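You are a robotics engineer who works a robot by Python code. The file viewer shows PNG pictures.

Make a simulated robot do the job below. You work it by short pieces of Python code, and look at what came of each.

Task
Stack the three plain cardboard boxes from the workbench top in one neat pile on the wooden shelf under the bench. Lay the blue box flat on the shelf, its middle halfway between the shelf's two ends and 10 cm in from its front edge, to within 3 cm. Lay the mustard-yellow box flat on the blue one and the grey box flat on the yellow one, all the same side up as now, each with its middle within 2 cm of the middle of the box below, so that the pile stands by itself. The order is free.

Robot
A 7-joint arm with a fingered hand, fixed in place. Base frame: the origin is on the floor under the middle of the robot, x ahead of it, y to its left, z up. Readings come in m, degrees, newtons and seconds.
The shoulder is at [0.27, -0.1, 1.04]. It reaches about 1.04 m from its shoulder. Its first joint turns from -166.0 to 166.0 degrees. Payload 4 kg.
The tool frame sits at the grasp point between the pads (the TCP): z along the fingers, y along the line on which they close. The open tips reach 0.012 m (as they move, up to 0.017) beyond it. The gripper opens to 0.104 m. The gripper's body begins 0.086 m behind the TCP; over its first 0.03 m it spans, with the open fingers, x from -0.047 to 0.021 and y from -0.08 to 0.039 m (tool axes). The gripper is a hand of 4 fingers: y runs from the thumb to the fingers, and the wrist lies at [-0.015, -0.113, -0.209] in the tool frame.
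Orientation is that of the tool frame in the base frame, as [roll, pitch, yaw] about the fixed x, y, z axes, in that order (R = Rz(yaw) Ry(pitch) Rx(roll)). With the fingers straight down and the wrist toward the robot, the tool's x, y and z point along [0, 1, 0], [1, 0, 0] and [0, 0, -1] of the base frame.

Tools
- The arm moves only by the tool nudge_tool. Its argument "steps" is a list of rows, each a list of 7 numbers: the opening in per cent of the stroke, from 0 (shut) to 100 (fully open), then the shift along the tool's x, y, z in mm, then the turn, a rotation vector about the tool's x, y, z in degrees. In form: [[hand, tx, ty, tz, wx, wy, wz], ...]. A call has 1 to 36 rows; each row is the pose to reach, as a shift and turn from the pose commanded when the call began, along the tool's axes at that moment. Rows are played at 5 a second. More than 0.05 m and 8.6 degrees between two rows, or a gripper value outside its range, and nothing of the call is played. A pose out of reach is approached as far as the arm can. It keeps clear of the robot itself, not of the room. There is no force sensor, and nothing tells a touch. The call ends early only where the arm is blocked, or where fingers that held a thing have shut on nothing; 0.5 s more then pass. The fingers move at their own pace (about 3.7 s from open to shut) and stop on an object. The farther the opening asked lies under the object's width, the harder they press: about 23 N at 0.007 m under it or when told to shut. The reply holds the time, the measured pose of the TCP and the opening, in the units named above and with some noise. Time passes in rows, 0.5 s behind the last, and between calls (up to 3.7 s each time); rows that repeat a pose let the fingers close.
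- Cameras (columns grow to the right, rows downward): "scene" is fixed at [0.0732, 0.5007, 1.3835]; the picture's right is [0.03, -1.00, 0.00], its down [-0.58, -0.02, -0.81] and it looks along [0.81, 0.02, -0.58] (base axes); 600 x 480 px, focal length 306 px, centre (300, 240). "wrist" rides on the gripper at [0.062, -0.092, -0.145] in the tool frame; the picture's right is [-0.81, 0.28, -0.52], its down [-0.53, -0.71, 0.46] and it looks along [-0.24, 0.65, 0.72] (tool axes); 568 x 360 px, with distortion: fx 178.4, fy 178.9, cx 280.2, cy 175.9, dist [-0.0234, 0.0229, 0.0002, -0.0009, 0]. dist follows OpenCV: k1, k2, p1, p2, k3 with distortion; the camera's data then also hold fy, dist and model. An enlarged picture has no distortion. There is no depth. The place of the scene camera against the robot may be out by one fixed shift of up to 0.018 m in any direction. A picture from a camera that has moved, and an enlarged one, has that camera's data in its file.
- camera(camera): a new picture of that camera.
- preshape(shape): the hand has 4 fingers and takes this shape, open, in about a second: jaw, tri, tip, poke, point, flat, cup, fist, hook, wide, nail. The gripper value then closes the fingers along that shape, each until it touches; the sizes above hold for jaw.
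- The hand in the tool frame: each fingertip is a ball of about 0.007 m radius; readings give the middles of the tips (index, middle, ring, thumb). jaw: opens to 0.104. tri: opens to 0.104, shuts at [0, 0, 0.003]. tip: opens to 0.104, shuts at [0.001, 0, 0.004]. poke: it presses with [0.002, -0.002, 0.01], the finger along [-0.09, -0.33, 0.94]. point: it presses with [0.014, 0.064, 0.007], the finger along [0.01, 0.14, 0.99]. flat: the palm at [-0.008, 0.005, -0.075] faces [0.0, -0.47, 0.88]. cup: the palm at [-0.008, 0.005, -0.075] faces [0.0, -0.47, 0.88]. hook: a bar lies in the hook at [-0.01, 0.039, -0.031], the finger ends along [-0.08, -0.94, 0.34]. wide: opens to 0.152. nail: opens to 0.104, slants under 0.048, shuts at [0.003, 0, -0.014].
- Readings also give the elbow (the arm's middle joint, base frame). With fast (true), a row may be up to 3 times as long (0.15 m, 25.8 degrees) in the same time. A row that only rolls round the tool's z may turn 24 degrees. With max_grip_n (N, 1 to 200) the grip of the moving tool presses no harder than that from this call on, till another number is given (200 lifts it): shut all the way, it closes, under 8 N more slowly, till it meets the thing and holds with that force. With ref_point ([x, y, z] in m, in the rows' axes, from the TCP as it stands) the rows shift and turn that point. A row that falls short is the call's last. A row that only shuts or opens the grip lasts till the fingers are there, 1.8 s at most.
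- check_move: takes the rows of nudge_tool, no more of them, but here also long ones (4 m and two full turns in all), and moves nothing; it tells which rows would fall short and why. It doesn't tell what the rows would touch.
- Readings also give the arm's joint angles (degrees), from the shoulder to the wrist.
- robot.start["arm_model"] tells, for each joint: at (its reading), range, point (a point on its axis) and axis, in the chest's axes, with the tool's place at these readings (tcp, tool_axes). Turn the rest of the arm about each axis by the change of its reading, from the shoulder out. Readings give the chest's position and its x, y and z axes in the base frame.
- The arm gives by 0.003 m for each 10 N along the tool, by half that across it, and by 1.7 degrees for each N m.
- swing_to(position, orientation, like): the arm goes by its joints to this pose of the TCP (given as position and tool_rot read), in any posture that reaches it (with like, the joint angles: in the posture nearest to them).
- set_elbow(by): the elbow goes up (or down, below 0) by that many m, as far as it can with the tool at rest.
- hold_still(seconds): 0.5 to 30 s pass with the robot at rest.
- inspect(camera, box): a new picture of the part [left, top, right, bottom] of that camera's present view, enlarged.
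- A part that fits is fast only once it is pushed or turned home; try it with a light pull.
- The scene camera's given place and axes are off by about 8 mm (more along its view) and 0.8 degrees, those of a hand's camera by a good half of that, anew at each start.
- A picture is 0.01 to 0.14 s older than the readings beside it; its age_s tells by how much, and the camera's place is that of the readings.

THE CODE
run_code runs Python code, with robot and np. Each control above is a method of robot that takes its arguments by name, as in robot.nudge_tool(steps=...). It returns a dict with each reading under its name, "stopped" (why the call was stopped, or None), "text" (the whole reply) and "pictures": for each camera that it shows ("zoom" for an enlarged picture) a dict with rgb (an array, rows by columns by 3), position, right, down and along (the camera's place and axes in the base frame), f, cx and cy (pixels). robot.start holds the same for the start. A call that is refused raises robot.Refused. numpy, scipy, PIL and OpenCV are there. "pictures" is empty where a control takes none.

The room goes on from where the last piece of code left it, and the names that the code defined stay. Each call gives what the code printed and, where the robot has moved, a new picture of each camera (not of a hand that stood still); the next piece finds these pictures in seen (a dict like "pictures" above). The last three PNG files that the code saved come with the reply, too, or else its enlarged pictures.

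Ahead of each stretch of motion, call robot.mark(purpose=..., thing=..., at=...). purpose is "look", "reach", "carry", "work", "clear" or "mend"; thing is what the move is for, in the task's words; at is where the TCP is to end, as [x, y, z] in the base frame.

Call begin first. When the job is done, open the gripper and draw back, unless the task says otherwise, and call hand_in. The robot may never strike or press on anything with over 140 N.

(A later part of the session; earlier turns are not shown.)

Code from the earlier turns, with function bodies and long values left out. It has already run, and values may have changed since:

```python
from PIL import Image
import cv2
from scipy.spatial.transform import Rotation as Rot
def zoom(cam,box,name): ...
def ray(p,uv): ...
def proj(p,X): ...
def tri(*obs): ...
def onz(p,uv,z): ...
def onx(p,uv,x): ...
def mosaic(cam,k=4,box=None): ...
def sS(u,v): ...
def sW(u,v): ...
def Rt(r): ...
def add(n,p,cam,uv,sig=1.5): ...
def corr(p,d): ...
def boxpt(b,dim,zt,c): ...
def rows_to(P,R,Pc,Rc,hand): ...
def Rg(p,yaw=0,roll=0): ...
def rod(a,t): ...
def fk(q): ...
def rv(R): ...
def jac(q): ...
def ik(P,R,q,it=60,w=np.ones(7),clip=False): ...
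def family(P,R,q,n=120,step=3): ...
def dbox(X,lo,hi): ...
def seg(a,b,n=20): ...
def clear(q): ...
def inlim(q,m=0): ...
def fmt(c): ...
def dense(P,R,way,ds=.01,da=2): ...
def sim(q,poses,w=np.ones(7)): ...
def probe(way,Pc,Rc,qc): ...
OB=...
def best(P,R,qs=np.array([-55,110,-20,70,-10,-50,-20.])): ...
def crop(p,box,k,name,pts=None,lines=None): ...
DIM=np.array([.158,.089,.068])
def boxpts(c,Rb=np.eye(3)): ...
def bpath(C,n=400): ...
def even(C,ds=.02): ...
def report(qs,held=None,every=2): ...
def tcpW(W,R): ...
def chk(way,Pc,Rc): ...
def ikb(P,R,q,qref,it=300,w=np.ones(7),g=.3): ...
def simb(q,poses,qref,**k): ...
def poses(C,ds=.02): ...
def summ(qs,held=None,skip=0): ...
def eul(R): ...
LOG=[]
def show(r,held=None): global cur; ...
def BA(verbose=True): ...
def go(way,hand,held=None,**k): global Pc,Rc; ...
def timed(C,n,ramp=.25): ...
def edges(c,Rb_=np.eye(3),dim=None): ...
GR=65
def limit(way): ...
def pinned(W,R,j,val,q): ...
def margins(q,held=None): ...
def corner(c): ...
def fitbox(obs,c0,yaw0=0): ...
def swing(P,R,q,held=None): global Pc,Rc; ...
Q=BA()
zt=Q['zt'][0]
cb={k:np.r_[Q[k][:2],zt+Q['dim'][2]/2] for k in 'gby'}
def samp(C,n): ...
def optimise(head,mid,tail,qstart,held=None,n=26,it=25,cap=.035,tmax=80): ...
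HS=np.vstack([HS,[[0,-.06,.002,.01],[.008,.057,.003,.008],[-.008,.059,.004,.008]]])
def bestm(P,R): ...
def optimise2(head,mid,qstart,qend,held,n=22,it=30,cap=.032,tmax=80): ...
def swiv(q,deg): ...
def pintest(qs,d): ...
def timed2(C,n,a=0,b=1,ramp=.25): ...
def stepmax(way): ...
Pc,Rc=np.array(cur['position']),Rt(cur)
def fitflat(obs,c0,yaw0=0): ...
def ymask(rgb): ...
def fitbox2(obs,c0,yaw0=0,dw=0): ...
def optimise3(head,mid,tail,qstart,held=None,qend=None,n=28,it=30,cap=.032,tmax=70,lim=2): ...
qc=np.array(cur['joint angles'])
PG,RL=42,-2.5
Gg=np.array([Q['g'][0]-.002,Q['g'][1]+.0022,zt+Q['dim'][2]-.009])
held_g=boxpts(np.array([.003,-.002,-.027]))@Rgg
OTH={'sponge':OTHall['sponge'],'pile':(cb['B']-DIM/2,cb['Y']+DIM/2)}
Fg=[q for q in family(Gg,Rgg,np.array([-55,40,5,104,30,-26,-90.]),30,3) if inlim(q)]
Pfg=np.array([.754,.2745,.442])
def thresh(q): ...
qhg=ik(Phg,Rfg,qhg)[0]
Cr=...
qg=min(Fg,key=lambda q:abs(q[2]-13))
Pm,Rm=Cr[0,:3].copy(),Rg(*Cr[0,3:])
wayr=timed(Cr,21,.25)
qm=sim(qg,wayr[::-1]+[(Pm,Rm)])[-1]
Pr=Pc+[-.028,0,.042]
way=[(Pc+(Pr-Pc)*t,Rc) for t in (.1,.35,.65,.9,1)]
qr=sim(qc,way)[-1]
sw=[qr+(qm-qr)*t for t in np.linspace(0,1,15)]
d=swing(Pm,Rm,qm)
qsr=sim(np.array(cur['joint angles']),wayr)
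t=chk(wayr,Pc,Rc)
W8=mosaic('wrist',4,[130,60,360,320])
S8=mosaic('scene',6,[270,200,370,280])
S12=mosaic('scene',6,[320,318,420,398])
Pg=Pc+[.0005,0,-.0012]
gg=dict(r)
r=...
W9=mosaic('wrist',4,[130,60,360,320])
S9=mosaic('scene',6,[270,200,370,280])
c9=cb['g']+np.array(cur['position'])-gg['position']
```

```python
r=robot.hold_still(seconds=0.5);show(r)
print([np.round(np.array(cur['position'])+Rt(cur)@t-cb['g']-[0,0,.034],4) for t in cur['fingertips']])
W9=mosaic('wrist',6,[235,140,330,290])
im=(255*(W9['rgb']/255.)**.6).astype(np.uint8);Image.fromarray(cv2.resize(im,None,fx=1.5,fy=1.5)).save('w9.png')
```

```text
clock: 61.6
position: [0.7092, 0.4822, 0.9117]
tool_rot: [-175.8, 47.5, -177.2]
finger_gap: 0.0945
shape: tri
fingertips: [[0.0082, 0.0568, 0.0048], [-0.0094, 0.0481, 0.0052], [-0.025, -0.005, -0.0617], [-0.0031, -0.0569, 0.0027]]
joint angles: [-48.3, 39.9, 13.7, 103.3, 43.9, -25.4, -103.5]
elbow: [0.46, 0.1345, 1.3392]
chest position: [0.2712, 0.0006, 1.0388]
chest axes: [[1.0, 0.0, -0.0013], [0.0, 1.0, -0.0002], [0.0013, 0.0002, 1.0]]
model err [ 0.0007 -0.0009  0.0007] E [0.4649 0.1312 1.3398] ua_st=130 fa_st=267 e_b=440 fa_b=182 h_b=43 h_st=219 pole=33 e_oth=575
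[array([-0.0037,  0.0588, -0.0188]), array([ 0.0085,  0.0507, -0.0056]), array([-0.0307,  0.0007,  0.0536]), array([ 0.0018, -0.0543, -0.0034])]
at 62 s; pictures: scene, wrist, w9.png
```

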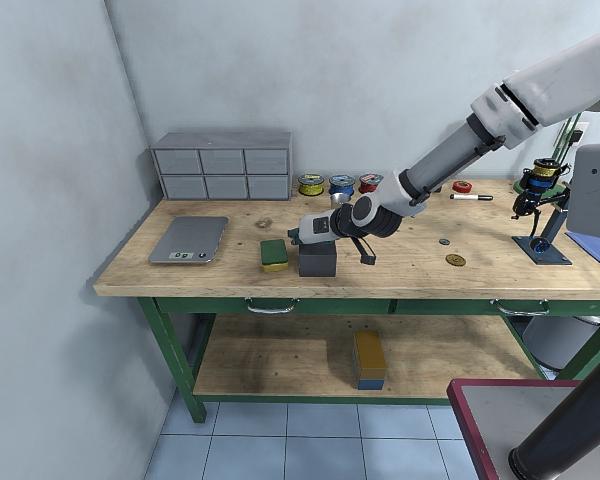

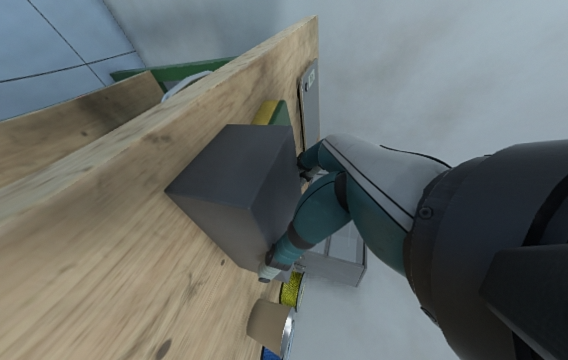

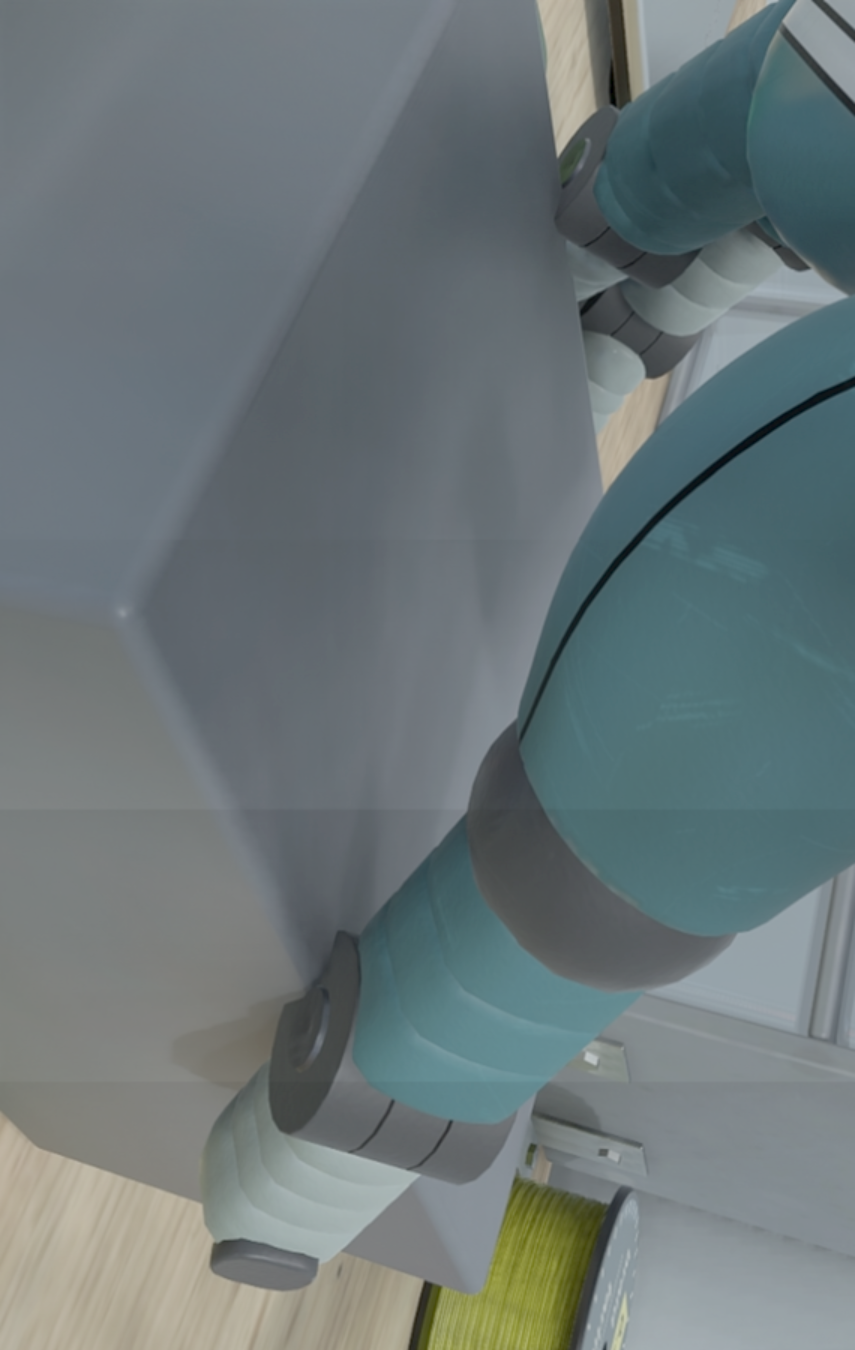

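```python
for p,x in [(50,.74),(50,.736),(50,.732),(48,.74)]:
    R=Rg(p,.8);Pf_=np.array([x,.2745,.442]);Ph_=Pf_+[-.012,0,.02];Pr_=Pf_+[-.026,0,.034]
    F=family(Pf_,R,qhg,12,1)
    def sc(q):return min(min(margins(a).values()) for a in (q,ik(Ph_,R,q)[0],ik(Pr_,R,q)[0]))+.1*min(margins(q)['fa_st'],margins(q)['fa_b'])
    q=max(F,key=sc);print(p,x,np.round(q));[print('   ',summ([a])) for a in (q,ik(Ph_,R,q)[0],ik(Pr_,R,q)[0])]
W9=mosaic('wrist',4,[130,60,360,320]);S9=mosaic('scene',6,[270,200,370,280])
crop(corr(W9,Q['w']),[0,0,920,1040],1,'w9',lines=edges(cb['g']))
crop(corr(S9,Q['s']),[0,0,600,480],2,'s9',lines=edges(cb['g']))
```

```text
50 0.74 [-70. 102. -35.  93.  -2. -62. -10.]
    ua_st=32 fa_st=28 e_b=111 fa_b=28 h_b=31 h_st=195 pole=68 e_oth=269
    ua_st=41 fa_st=32 e_b=128 fa_b=28 h_b=21 h_st=183 pole=60 e_oth=270
    ua_st=49 fa_st=31 e_b=144 fa_b=33 h_b=23 h_st=169 pole=52 e_oth=274
50 0.736 [-70. 101. -34.  94.  -2. -62. -12.]
    ua_st=37 fa_st=32 e_b=110 fa_b=30 h_b=33 h_st=191 pole=70 e_oth=268
    ua_st=47 fa_st=37 e_b=128 fa_b=31 h_b=24 h_st=179 pole=62 e_oth=270
    ua_st=55 fa_st=36 e_b=144 fa_b=36 h_b=26 h_st=165 pole=54 e_oth=274
50 0.732 [-70. 101. -33.  94.  -2. -62. -13.]
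    ua_st=39 fa_st=33 e_b=111 fa_b=33 h_b=35 h_st=187 pole=70 e_oth=268
    ua_st=49 fa_st=38 e_b=128 fa_b=34 h_b=26 h_st=175 pole=62 e_oth=270
    ua_st=57 fa_st=36 e_b=144 fa_b=40 h_b=29 h_st=161 pole=55 e_oth=274
48 0.74 [-69. 102. -33.  93.  -0. -63. -15.]
    ua_st=37 fa_st=32 e_b=107 fa_b=33 h_b=37 h_st=190 pole=72 e_oth=268
    ua_st=46 fa_st=36 e_b=125 fa_b=34 h_b=28 h_st=178 pole=64 e_oth=269
    ua_st=54 fa_st=36 e_b=141 fa_b=40 h_b=30 h_st=164 pole=56 e_oth=273
at 62 s; pictures: w9.png, s9.png
```

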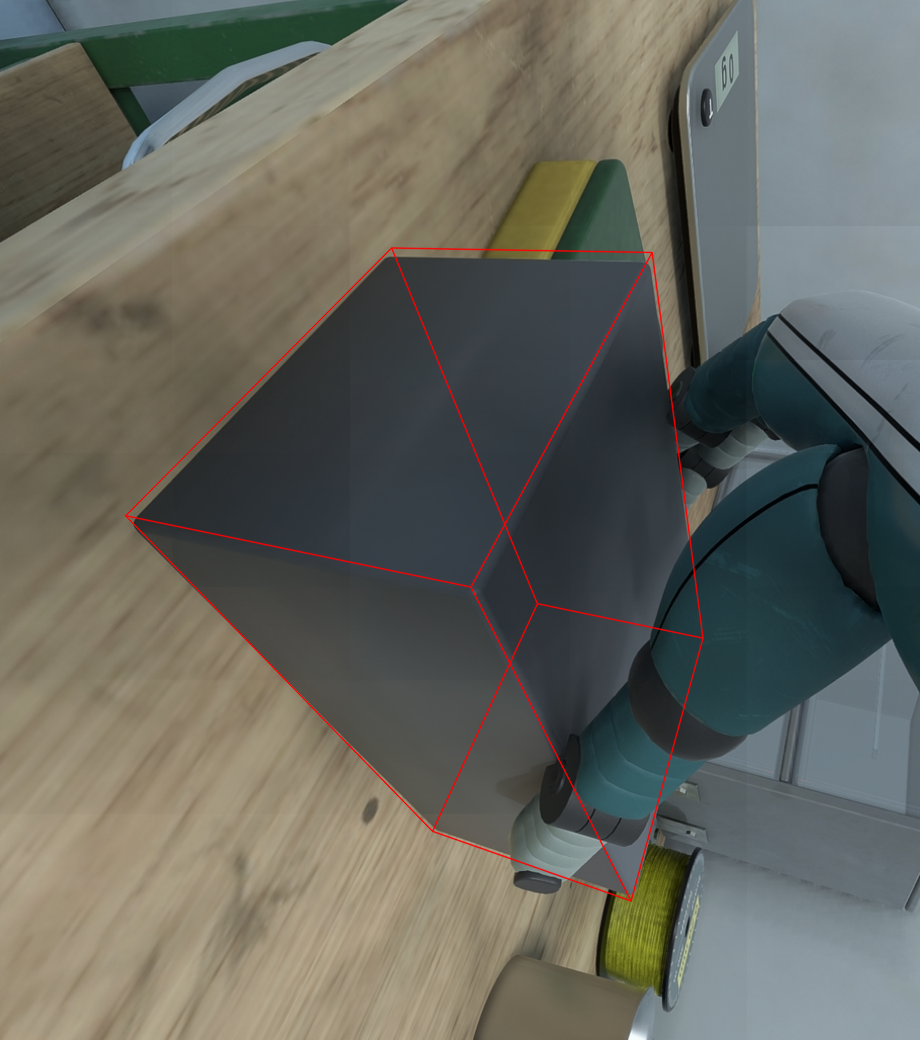

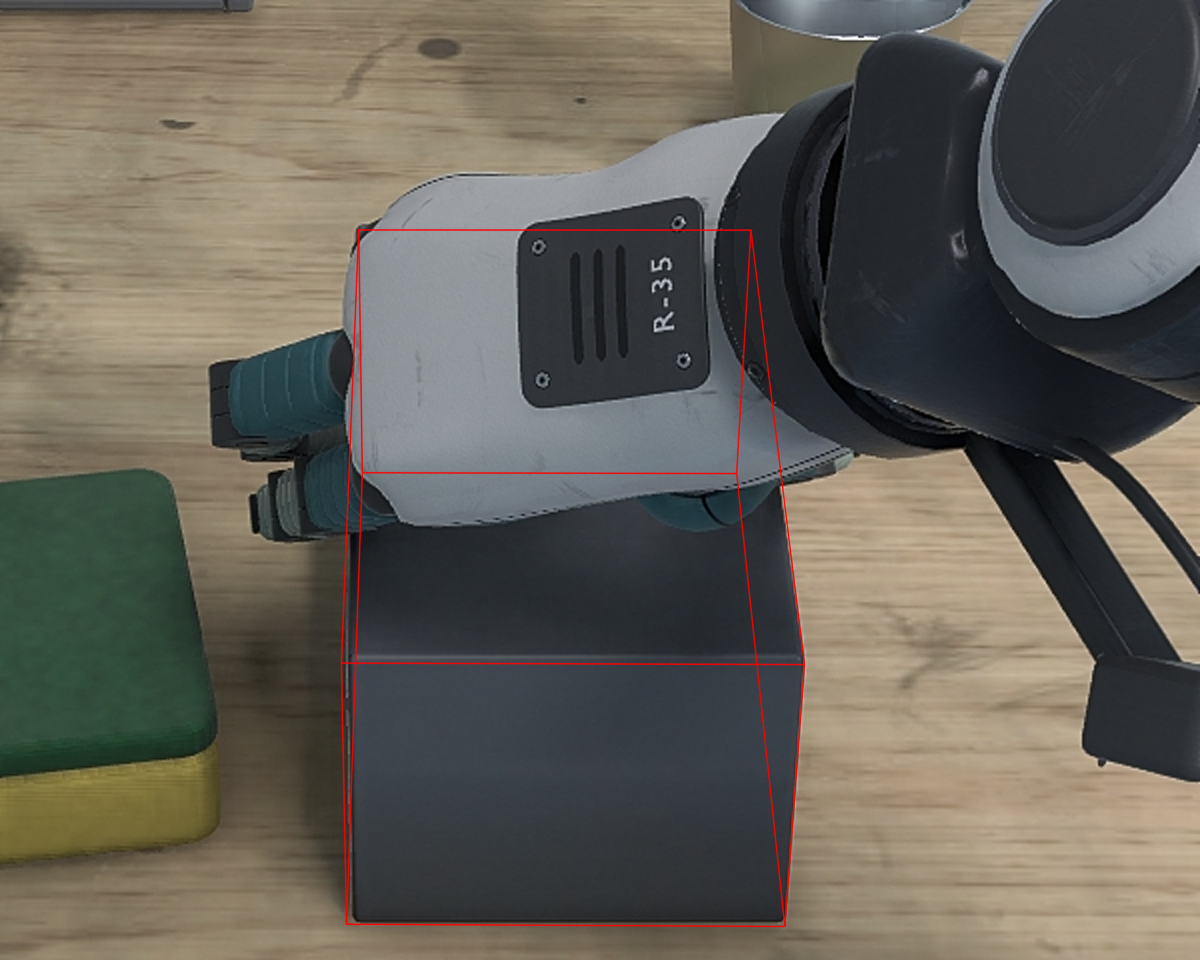

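```python
Gg=np.array([Q['g'][0]+.001-.015,Q['g'][1]+.0008,zt+Q['dim'][2]-.0082]);PG,RL=50,0
robot.mark(purpose='mend',thing='grey box',at=list(map(float,Gg)))
C=[list(Pc)+[42,0,-2.5],list(Pc+[-.004,-.001,.012])+[45,0,-1.5],list(Gg+[-.002,0,.01])+[50,0,0],list(Gg)+[50,0,0]]
way=timed(C,6,.3);qs=sim(np.array(cur['joint angles']),way);print(summ(qs),np.round(qs[-1]),chk(way,Pc,Rc))
r=go([(Pc,Rc)]*3+way,100)
W8=mosaic('wrist',4,[130,60,360,320]);S8=mosaic('scene',6,[270,200,370,280])
crop(corr(W8,Q['w']),[0,0,920,1040],1,'w8',lines=edges(cb['g']))
crop(corr(S8,Q['s']),[0,0,600,480],2,'s8',lines=edges(cb['g']))
print([np.round(np.array(cur['position'])+Rt(cur)@t-cb['g']-[0,0,.034],4) for t in cur['fingertips']])
```

```text
ua_st=130 fa_st=265 e_b=438 fa_b=179 h_b=41 h_st=217 pole=35 e_oth=574 [-44.  39.  18. 104.  42. -20. -99.] every row is in reach
clock: 68.7
position: [0.6972, 0.4798, 0.9108]
tool_rot: [-179.8, 40.1, -179.8]
finger_gap: 0.0907
shape: tri
fingertips: [[0.0066, 0.0503, 0.0053], [-0.0083, 0.0518, 0.0058], [-0.025, -0.005, -0.0617], [-0.0056, -0.0569, -0.001]]
joint angles: [-44.3, 38.8, 17.3, 103.9, 42.4, -19.9, -98.8]
elbow: [0.4713, 0.1138, 1.3461]
joints allow a turn about the tool's z of: [330.0, -30.0]
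chest position: [0.2715, 0.0008, 1.0387]
chest axes: [[1.0, 0.0, -0.0016], [0.0, 1.0, -0.0005], [0.0016, 0.0005, 1.0]]
model err [-0.0004 -0.0003  0.0013] E [0.4743 0.1144 1.3459] ua_st=130 fa_st=278 e_b=443 fa_b=193 h_b=46 h_st=220 pole=44 e_oth=588
measured-commanded [ 0.     -0.0007  0.0006] [-0.1529 -0.1003  0.0713]
[array([-0.0157,  0.0504, -0.016 ]), array([-0.0039,  0.052 , -0.0068]), array([-0.0346, -0.0047,  0.0557]), array([-0.0103, -0.0567, -0.0031])]
at 71 s; pictures: scene, wrist, w8.png, s8.png
```

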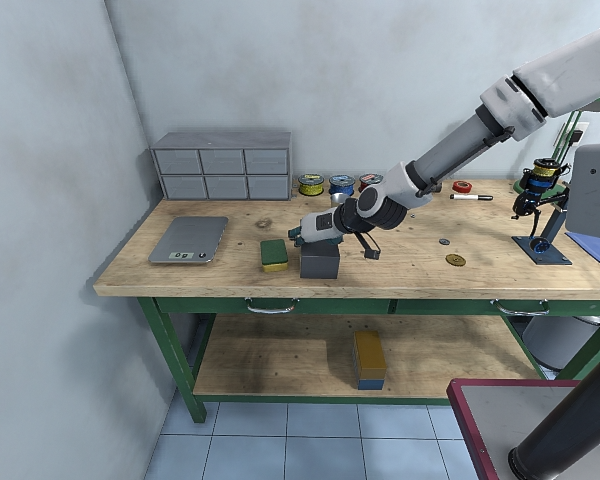

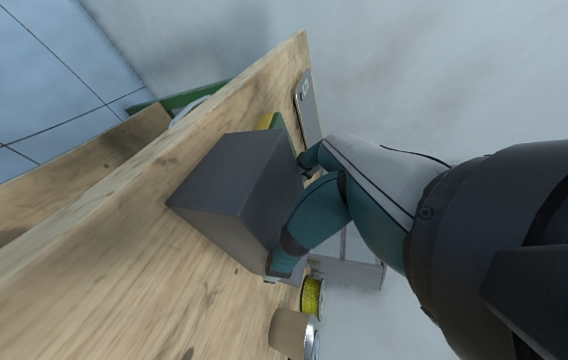

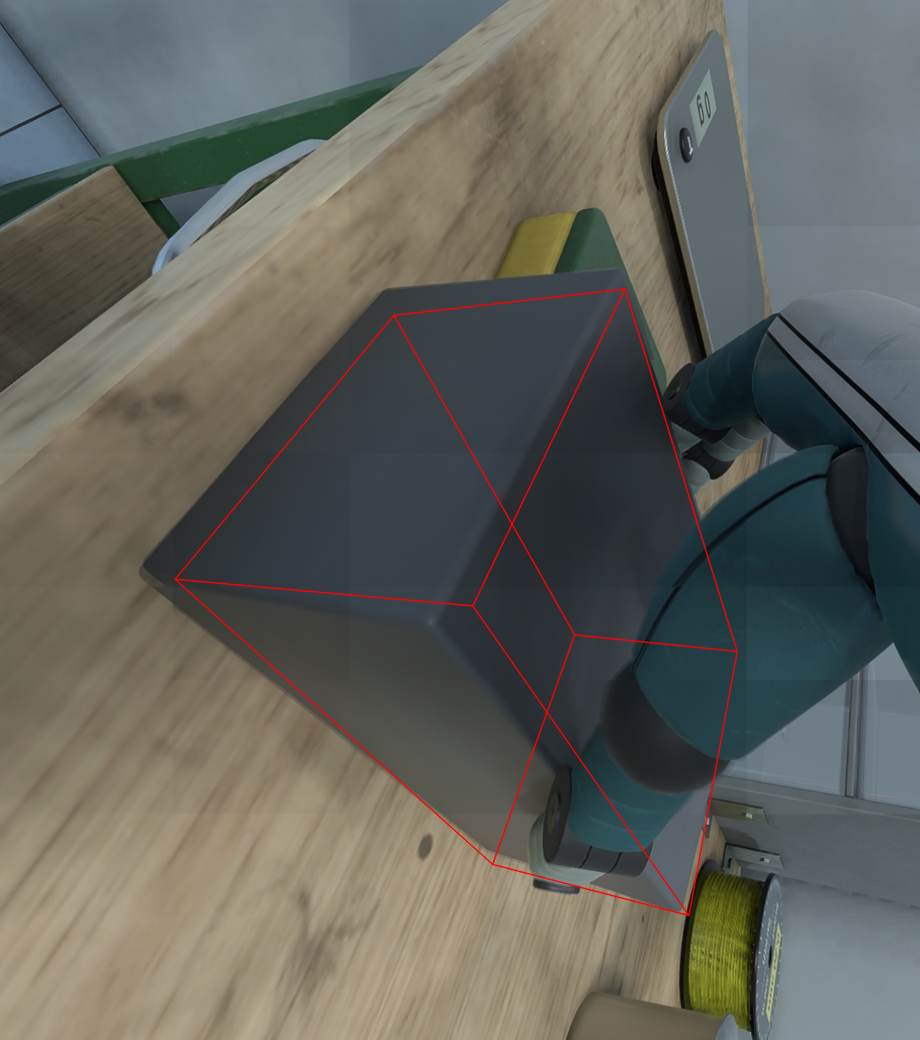

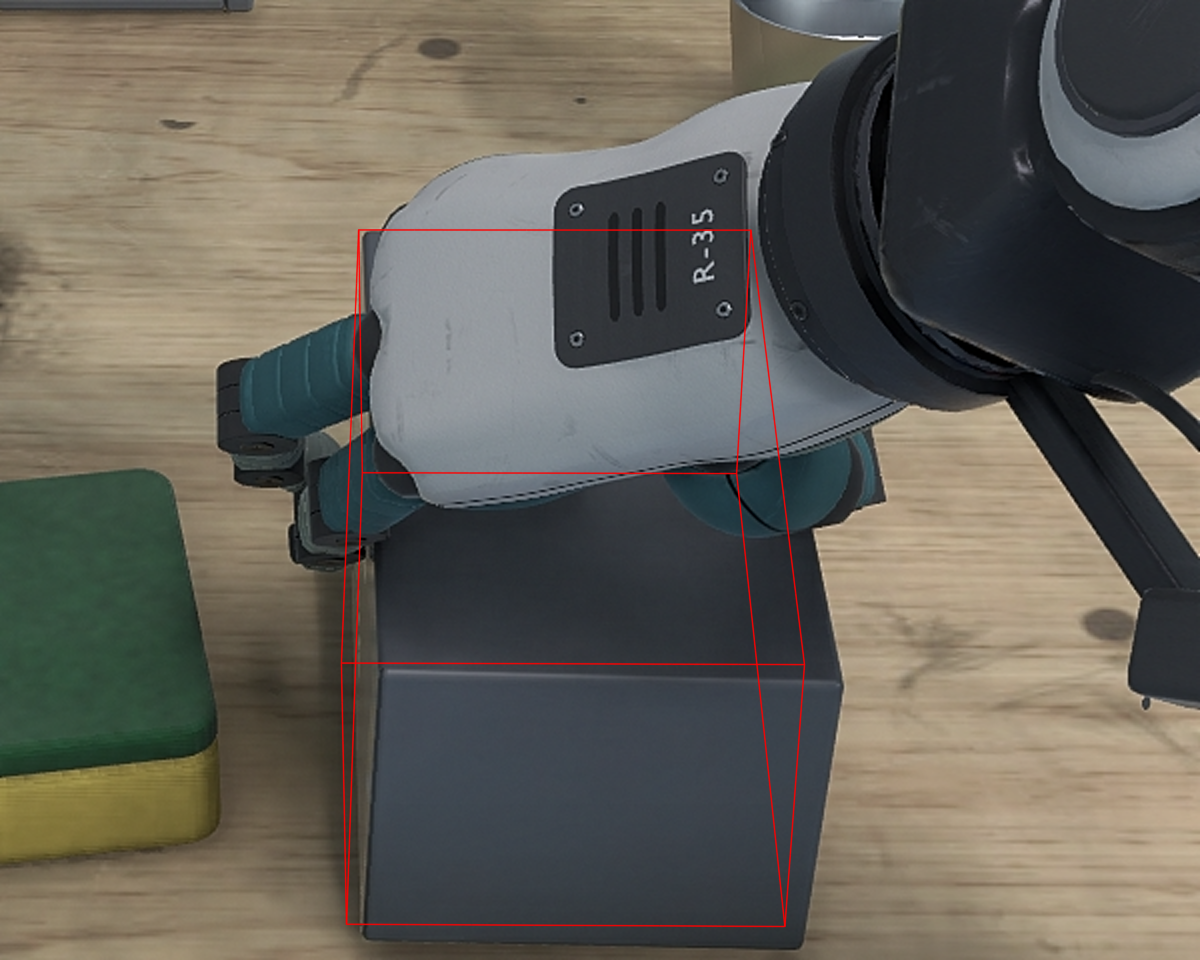

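```python
r=robot.camera(camera='wrist');print(r['text'])
W8=mosaic('wrist',4,[130,60,360,320]);S8=mosaic('scene',6,[270,200,370,280])
W8['rgb']=(255*(W8['rgb']/255.)**.7).astype(np.uint8)
crop(corr(W8,Q['w']),[0,0,920,1040],1,'w8')
crop(corr(S8,Q['s']),[0,0,600,480],2,'s8')
print(LOG[-1]['stopped'],[k for k in LOG[-1]])
```

```text
taken
None ['stopped', 'text', 'clock', 'position', 'tool_rot', 'finger_gap', 'shape', 'fingertips', 'joint angles', 'elbow', "joints allow a turn about the tool's z of", 'chest position', 'chest axes', 'pictures']
at 75 s; pictures: w8.png, s8.png
```

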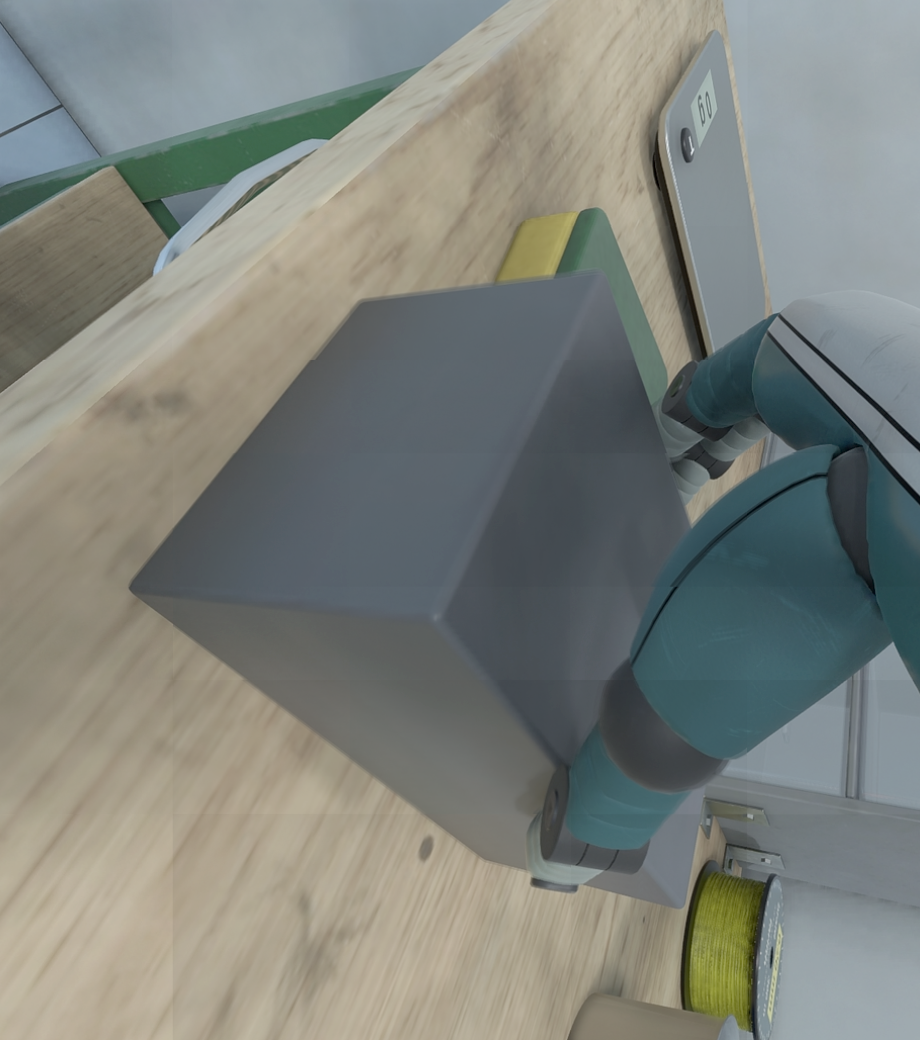

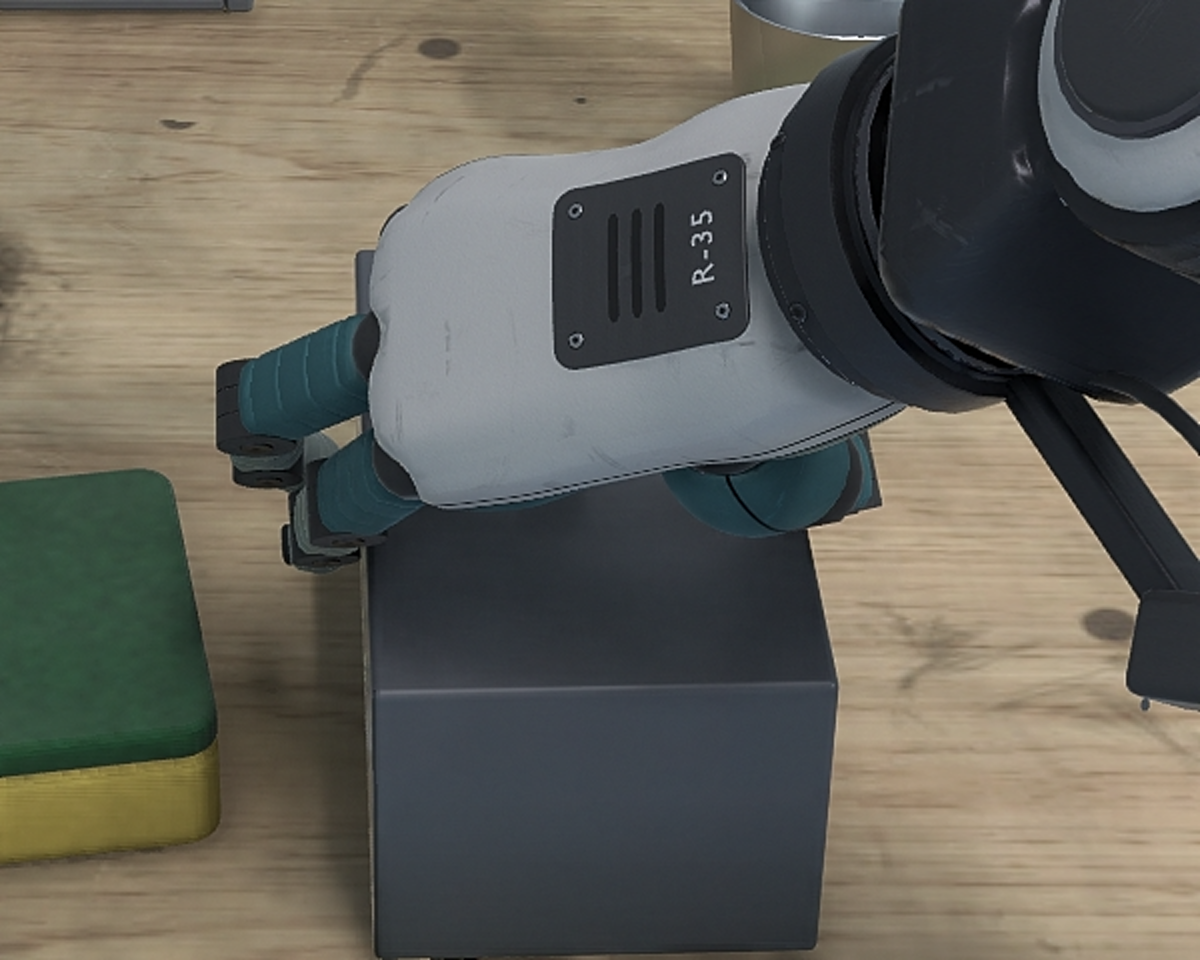

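```python
W8=mosaic('wrist',4,[130,60,360,320]);S8=mosaic('scene',6,[270,205,370,285])
W8['rgb']=(255*(W8['rgb']/255.)**.7).astype(np.uint8)
crop(corr(W8,Q['w']),[0,0,920,1040],1,'w8')
crop(corr(S8,Q['s']),[0,0,600,480],2,'s8')
```

```text
at 78 s; pictures: w8.png, s8.png
```

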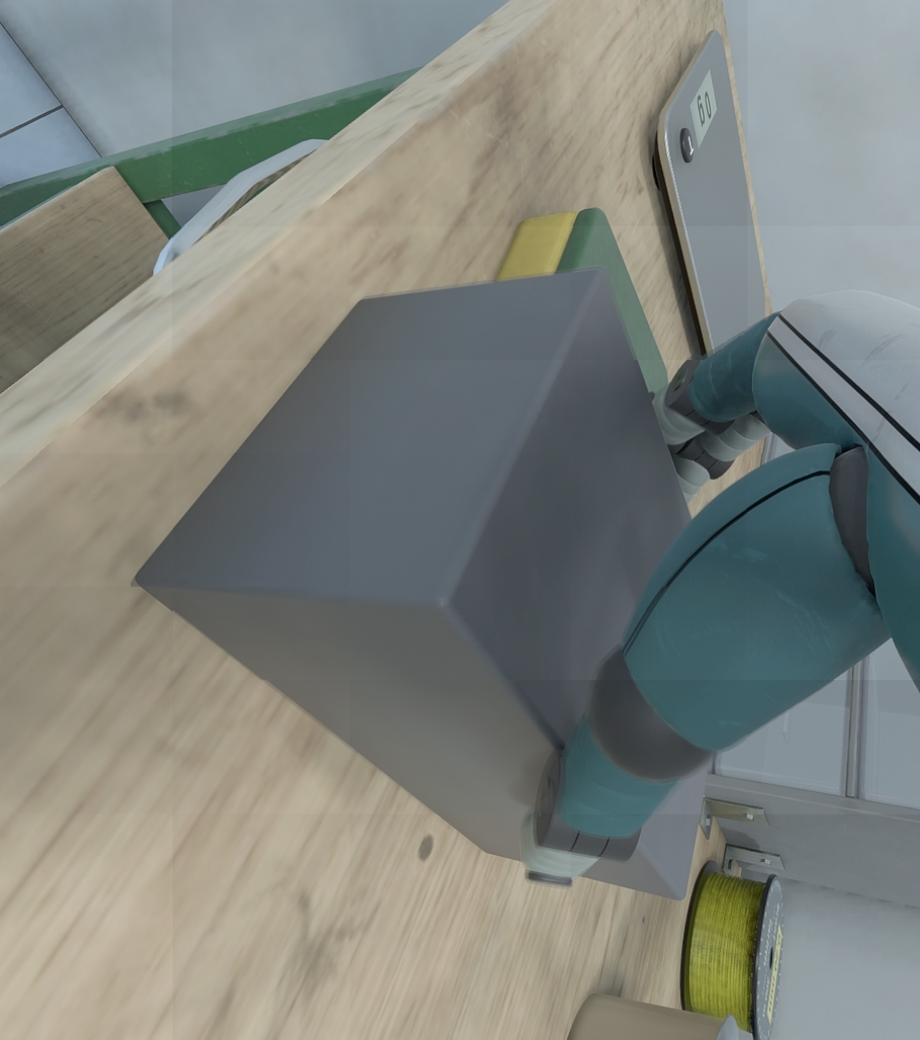

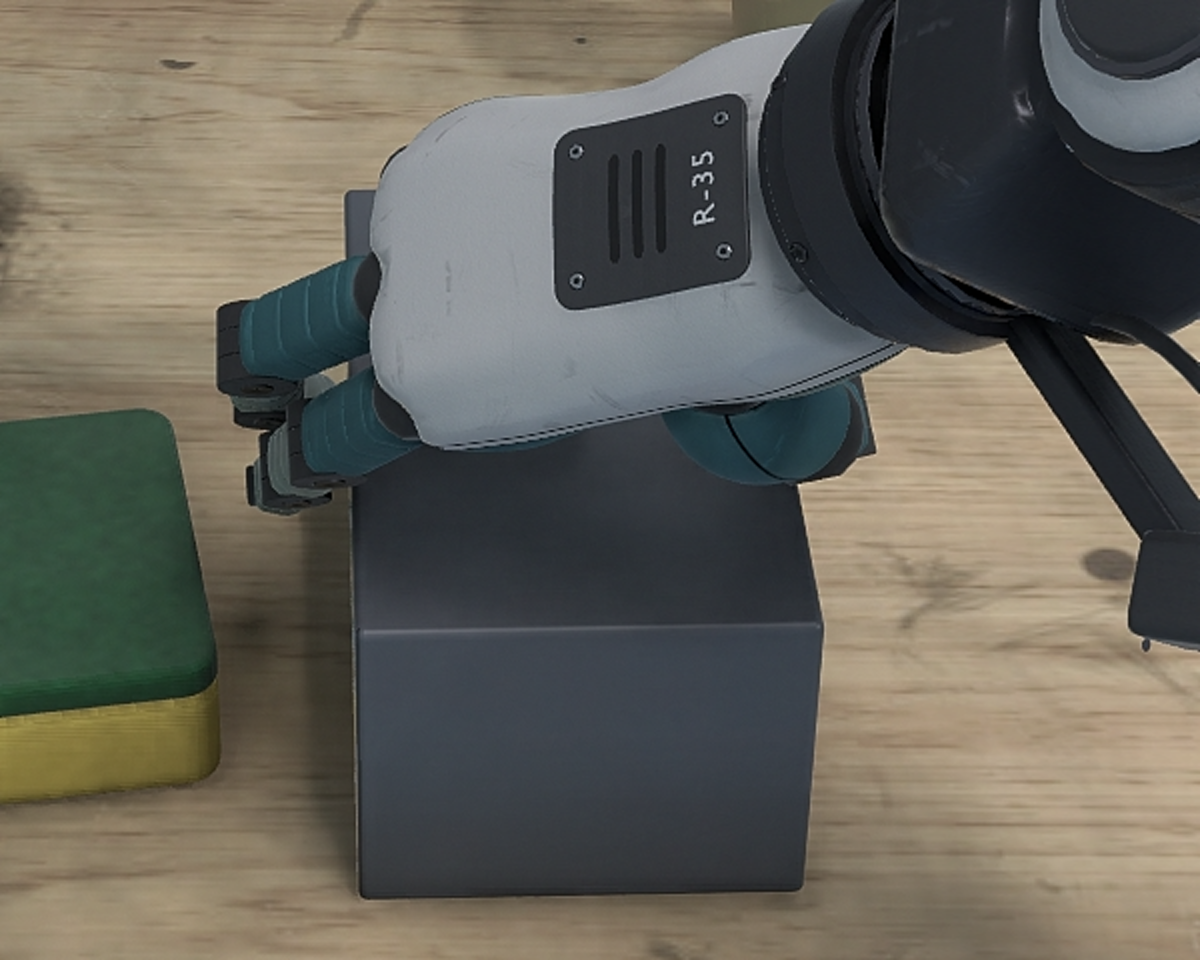

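```python
r=robot.preshape(shape='tri');show(r)
W8=mosaic('wrist',4,[130,60,360,320]);S8=mosaic('scene',6,[270,205,370,285])
W8['rgb']=(255*(W8['rgb']/255.)**.7).astype(np.uint8)
crop(corr(W8,Q['w']),[0,0,920,1040],1,'w8')
crop(corr(S8,Q['s']),[0,0,600,480],2,'s8')
```

```text
clock: 79.9
position: [0.6974, 0.4796, 0.9105]
tool_rot: [-179.7, 40.1, -179.6]
finger_gap: 0.1037
shape: tri
fingertips: [[0.009, 0.0598, 0.0033], [-0.0087, 0.0589, 0.0036], [-0.0244, -0.0069, -0.0551], [-0.0012, -0.0602, 0.0004]]
joint angles: [-44.2, 38.9, 17.3, 103.8, 42.3, -19.8, -98.8]
elbow: [0.4739, 0.115, 1.3476]
chest position: [0.2715, 0.0007, 1.0387]
chest axes: [[1.0, 0.0, -0.0016], [0.0, 1.0, -0.0004], [0.0016, 0.0004, 1.0]]
model err [ 0.0005 -0.0003  0.001 ] E [0.4751 0.1145 1.3454] ua_st=130 fa_st=278 e_b=443 fa_b=192 h_b=45 h_st=221 pole=45 e_oth=587
at 80 s; pictures: scene, wrist, w8.png, s8.png
```

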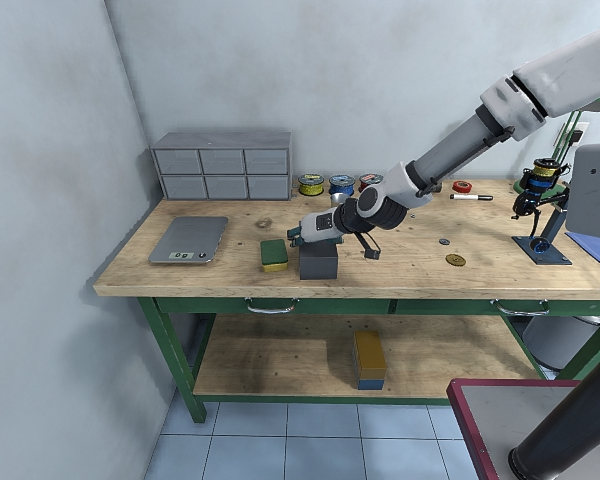

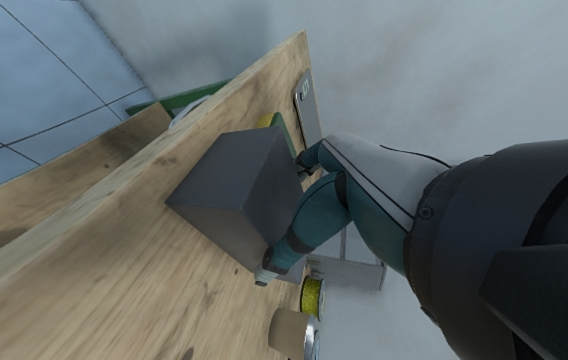

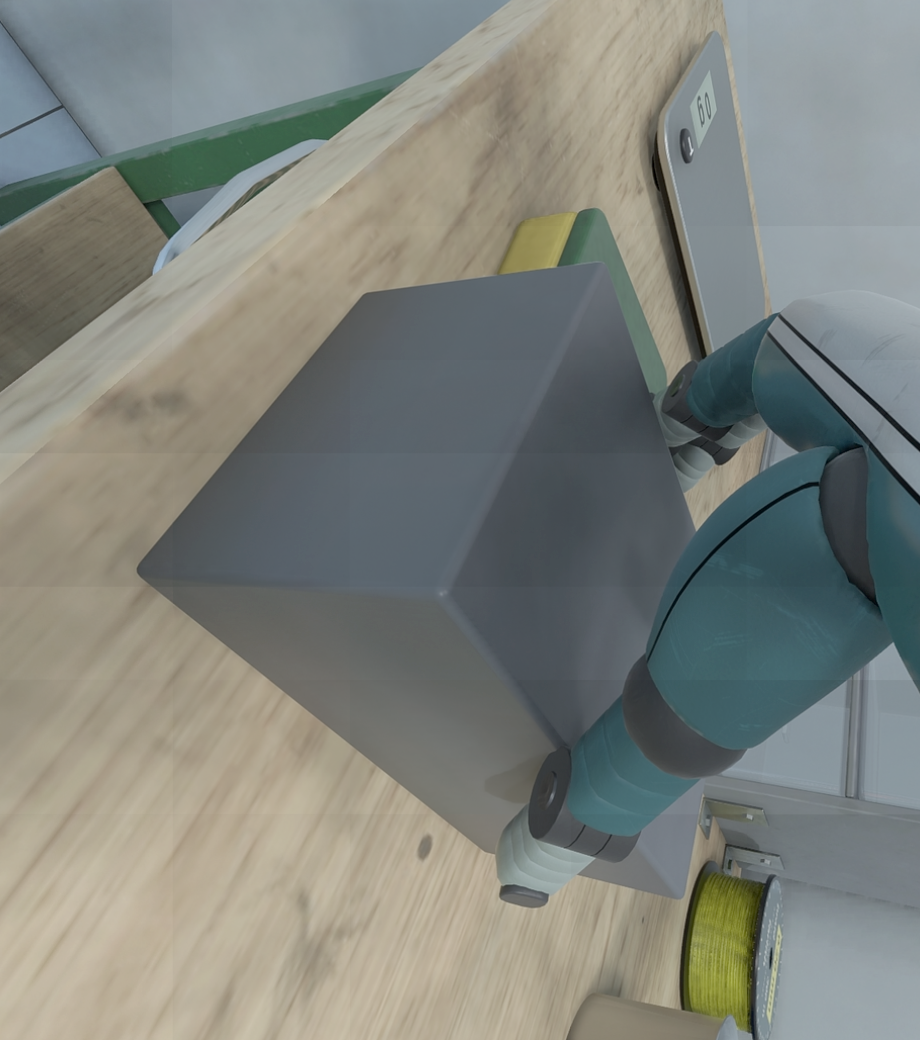

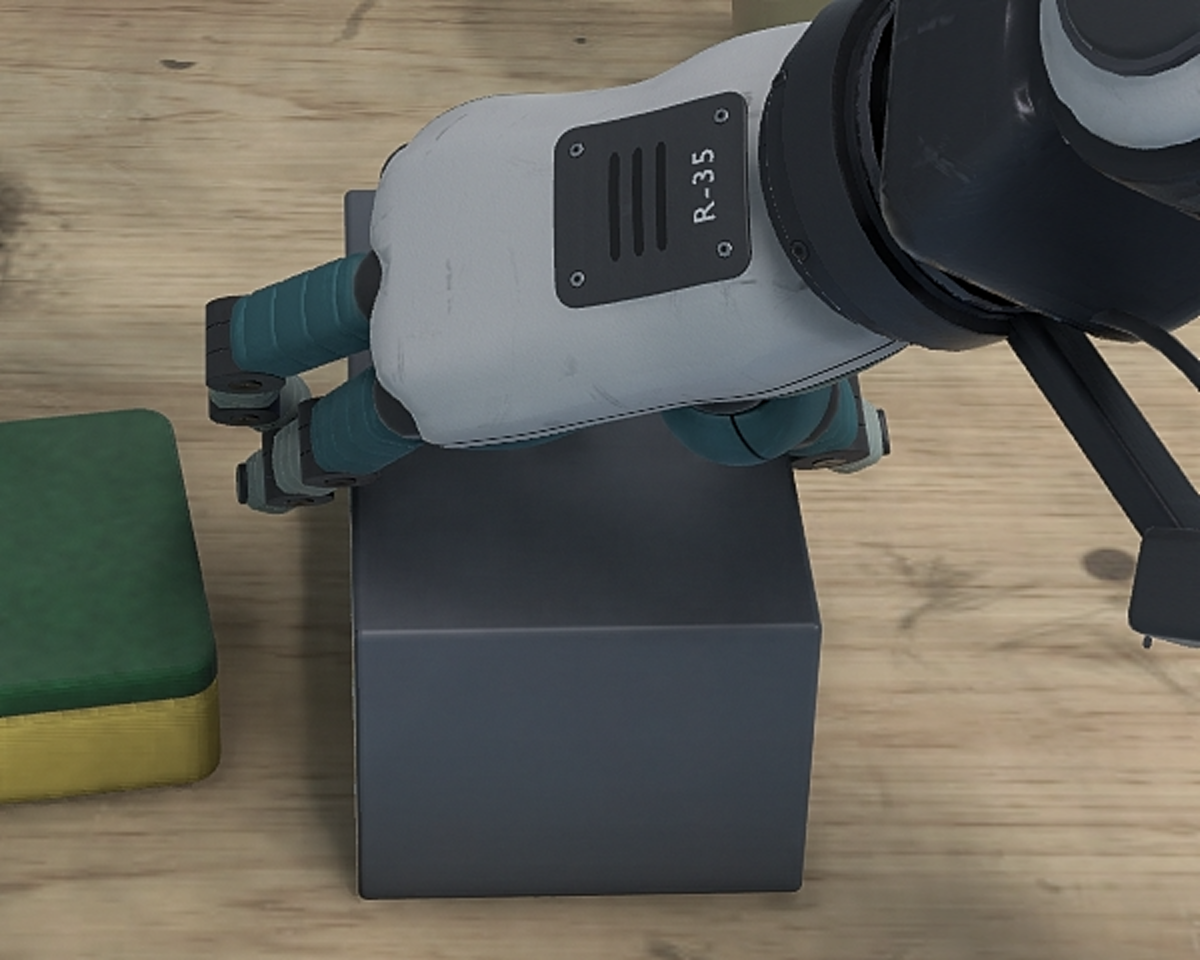

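```python
S8c=corr(S8,Q['s']);W8c=corr(W8,Q['w'])
o1=[(S8c,c,(u/2-.25,v/2-.25),1) for c,(u,v) in {'bl':(345,190),'fl':(358,633),'fr':(822,624),'fl0':(359,899),'fr0':(802,890)}.items()]
o2=[(W8c,c,uv,3) for c,uv in {'fl':(604,260),'fl0':(364,293),'fr':(443,596),'fr0':(134,571),'br':(683,900)}.items()]
print(fitflat(o1,cb['g']),fitbox(o2,cb['g']));xg,e=fitflat(o1+o2,cb['g']);print(xg,e)
assert e<3 and abs(xg[2])<4
cb['g'][:2]=xg[:2];YG=xg[2]-.3;Rz=Rot.from_euler('z',xg[2],degrees=True).as_matrix()
Gg=np.r_[xg[:2],zt+Q['dim'][2]-.008]+Rz@np.array([-.012,.0008,0]);print(Gg,Pc)
way=[(Pc+(Gg-Pc)*t+[0,0,h],Rg(50,YG*t)) for t,h in ((.2,.004),(.7,.005),(1,.002),(1,0))]
r=go(way+[way[-1]]*7,[100]*5+[GR]*6);gg=dict(r)
print([np.round(Rz.T@(np.array(cur['position'])+Rt(cur)@t-cb['g'])-[0,0,.034],4) for t in cur['fingertips']])
W9=mosaic('wrist',4,[130,60,360,320]);S9=mosaic('scene',6,[270,205,370,285]);W9['rgb']=(255*(W9['rgb']/255.)**.7).astype(np.uint8)
crop(corr(W9,Q['w']),[0,0,920,1040],1,'w9',lines=edges(cb['g'],Rz))
crop(corr(S9,Q['s']),[0,0,600,480],2,'s9',lines=edges(cb['g'],Rz))
```

```text
(array([0.7031, 0.4795, 2.1062]), np.float64(1.2460152305802836)) (array([ 0.7019,  0.4789,  0.8833, -0.5434,  0.1299,  1.9731]), np.float64(0.4760738867944762))
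[0.7024 0.4793 2.064 ] 2.347201683324594
[0.6904 0.4797 0.9104] [0.6972 0.4805 0.9102]
clock: 82.9
position: [0.6905, 0.4791, 0.9112]
tool_rot: [-179.7, 39.8, -177.8]
finger_gap: 0.0895
shape: tri
fingertips: [[0.0077, 0.0496, 0.0054], [-0.009, 0.0467, 0.0039], [-0.025, -0.0061, -0.0645], [-0.0018, -0.0518, 0.0041]]
joint angles: [-41.9, 38.6, 20.2, 104.9, 40.5, -19.8, -99.3]
elbow: [0.4788, 0.1089, 1.3487]
joints allow a turn about the tool's z of: [330.0, -30.0]
chest position: [0.2715, 0.0006, 1.0387]
chest axes: [[1.0, 0.0, -0.0016], [0.0, 1.0, -0.0003], [0.0016, 0.0003, 1.0]]
model err [ 0.0005 -0.001   0.002 ] E [0.4807 0.1061 1.3473] ua_st=130 fa_st=276 e_b=443 fa_b=194 h_b=47 h_st=217 pole=51 e_oth=593
measured-commanded [ 0.0001 -0.0006  0.0008] [-0.2369  0.1919  0.2436]
[array([-0.0143,  0.0498, -0.0165]), array([-0.0025,  0.0469, -0.0046]), array([-0.034 , -0.0056,  0.0584]), array([-0.008 , -0.0516, -0.009 ])]
at 83 s; pictures: scene, wrist, w9.png, s9.png
```

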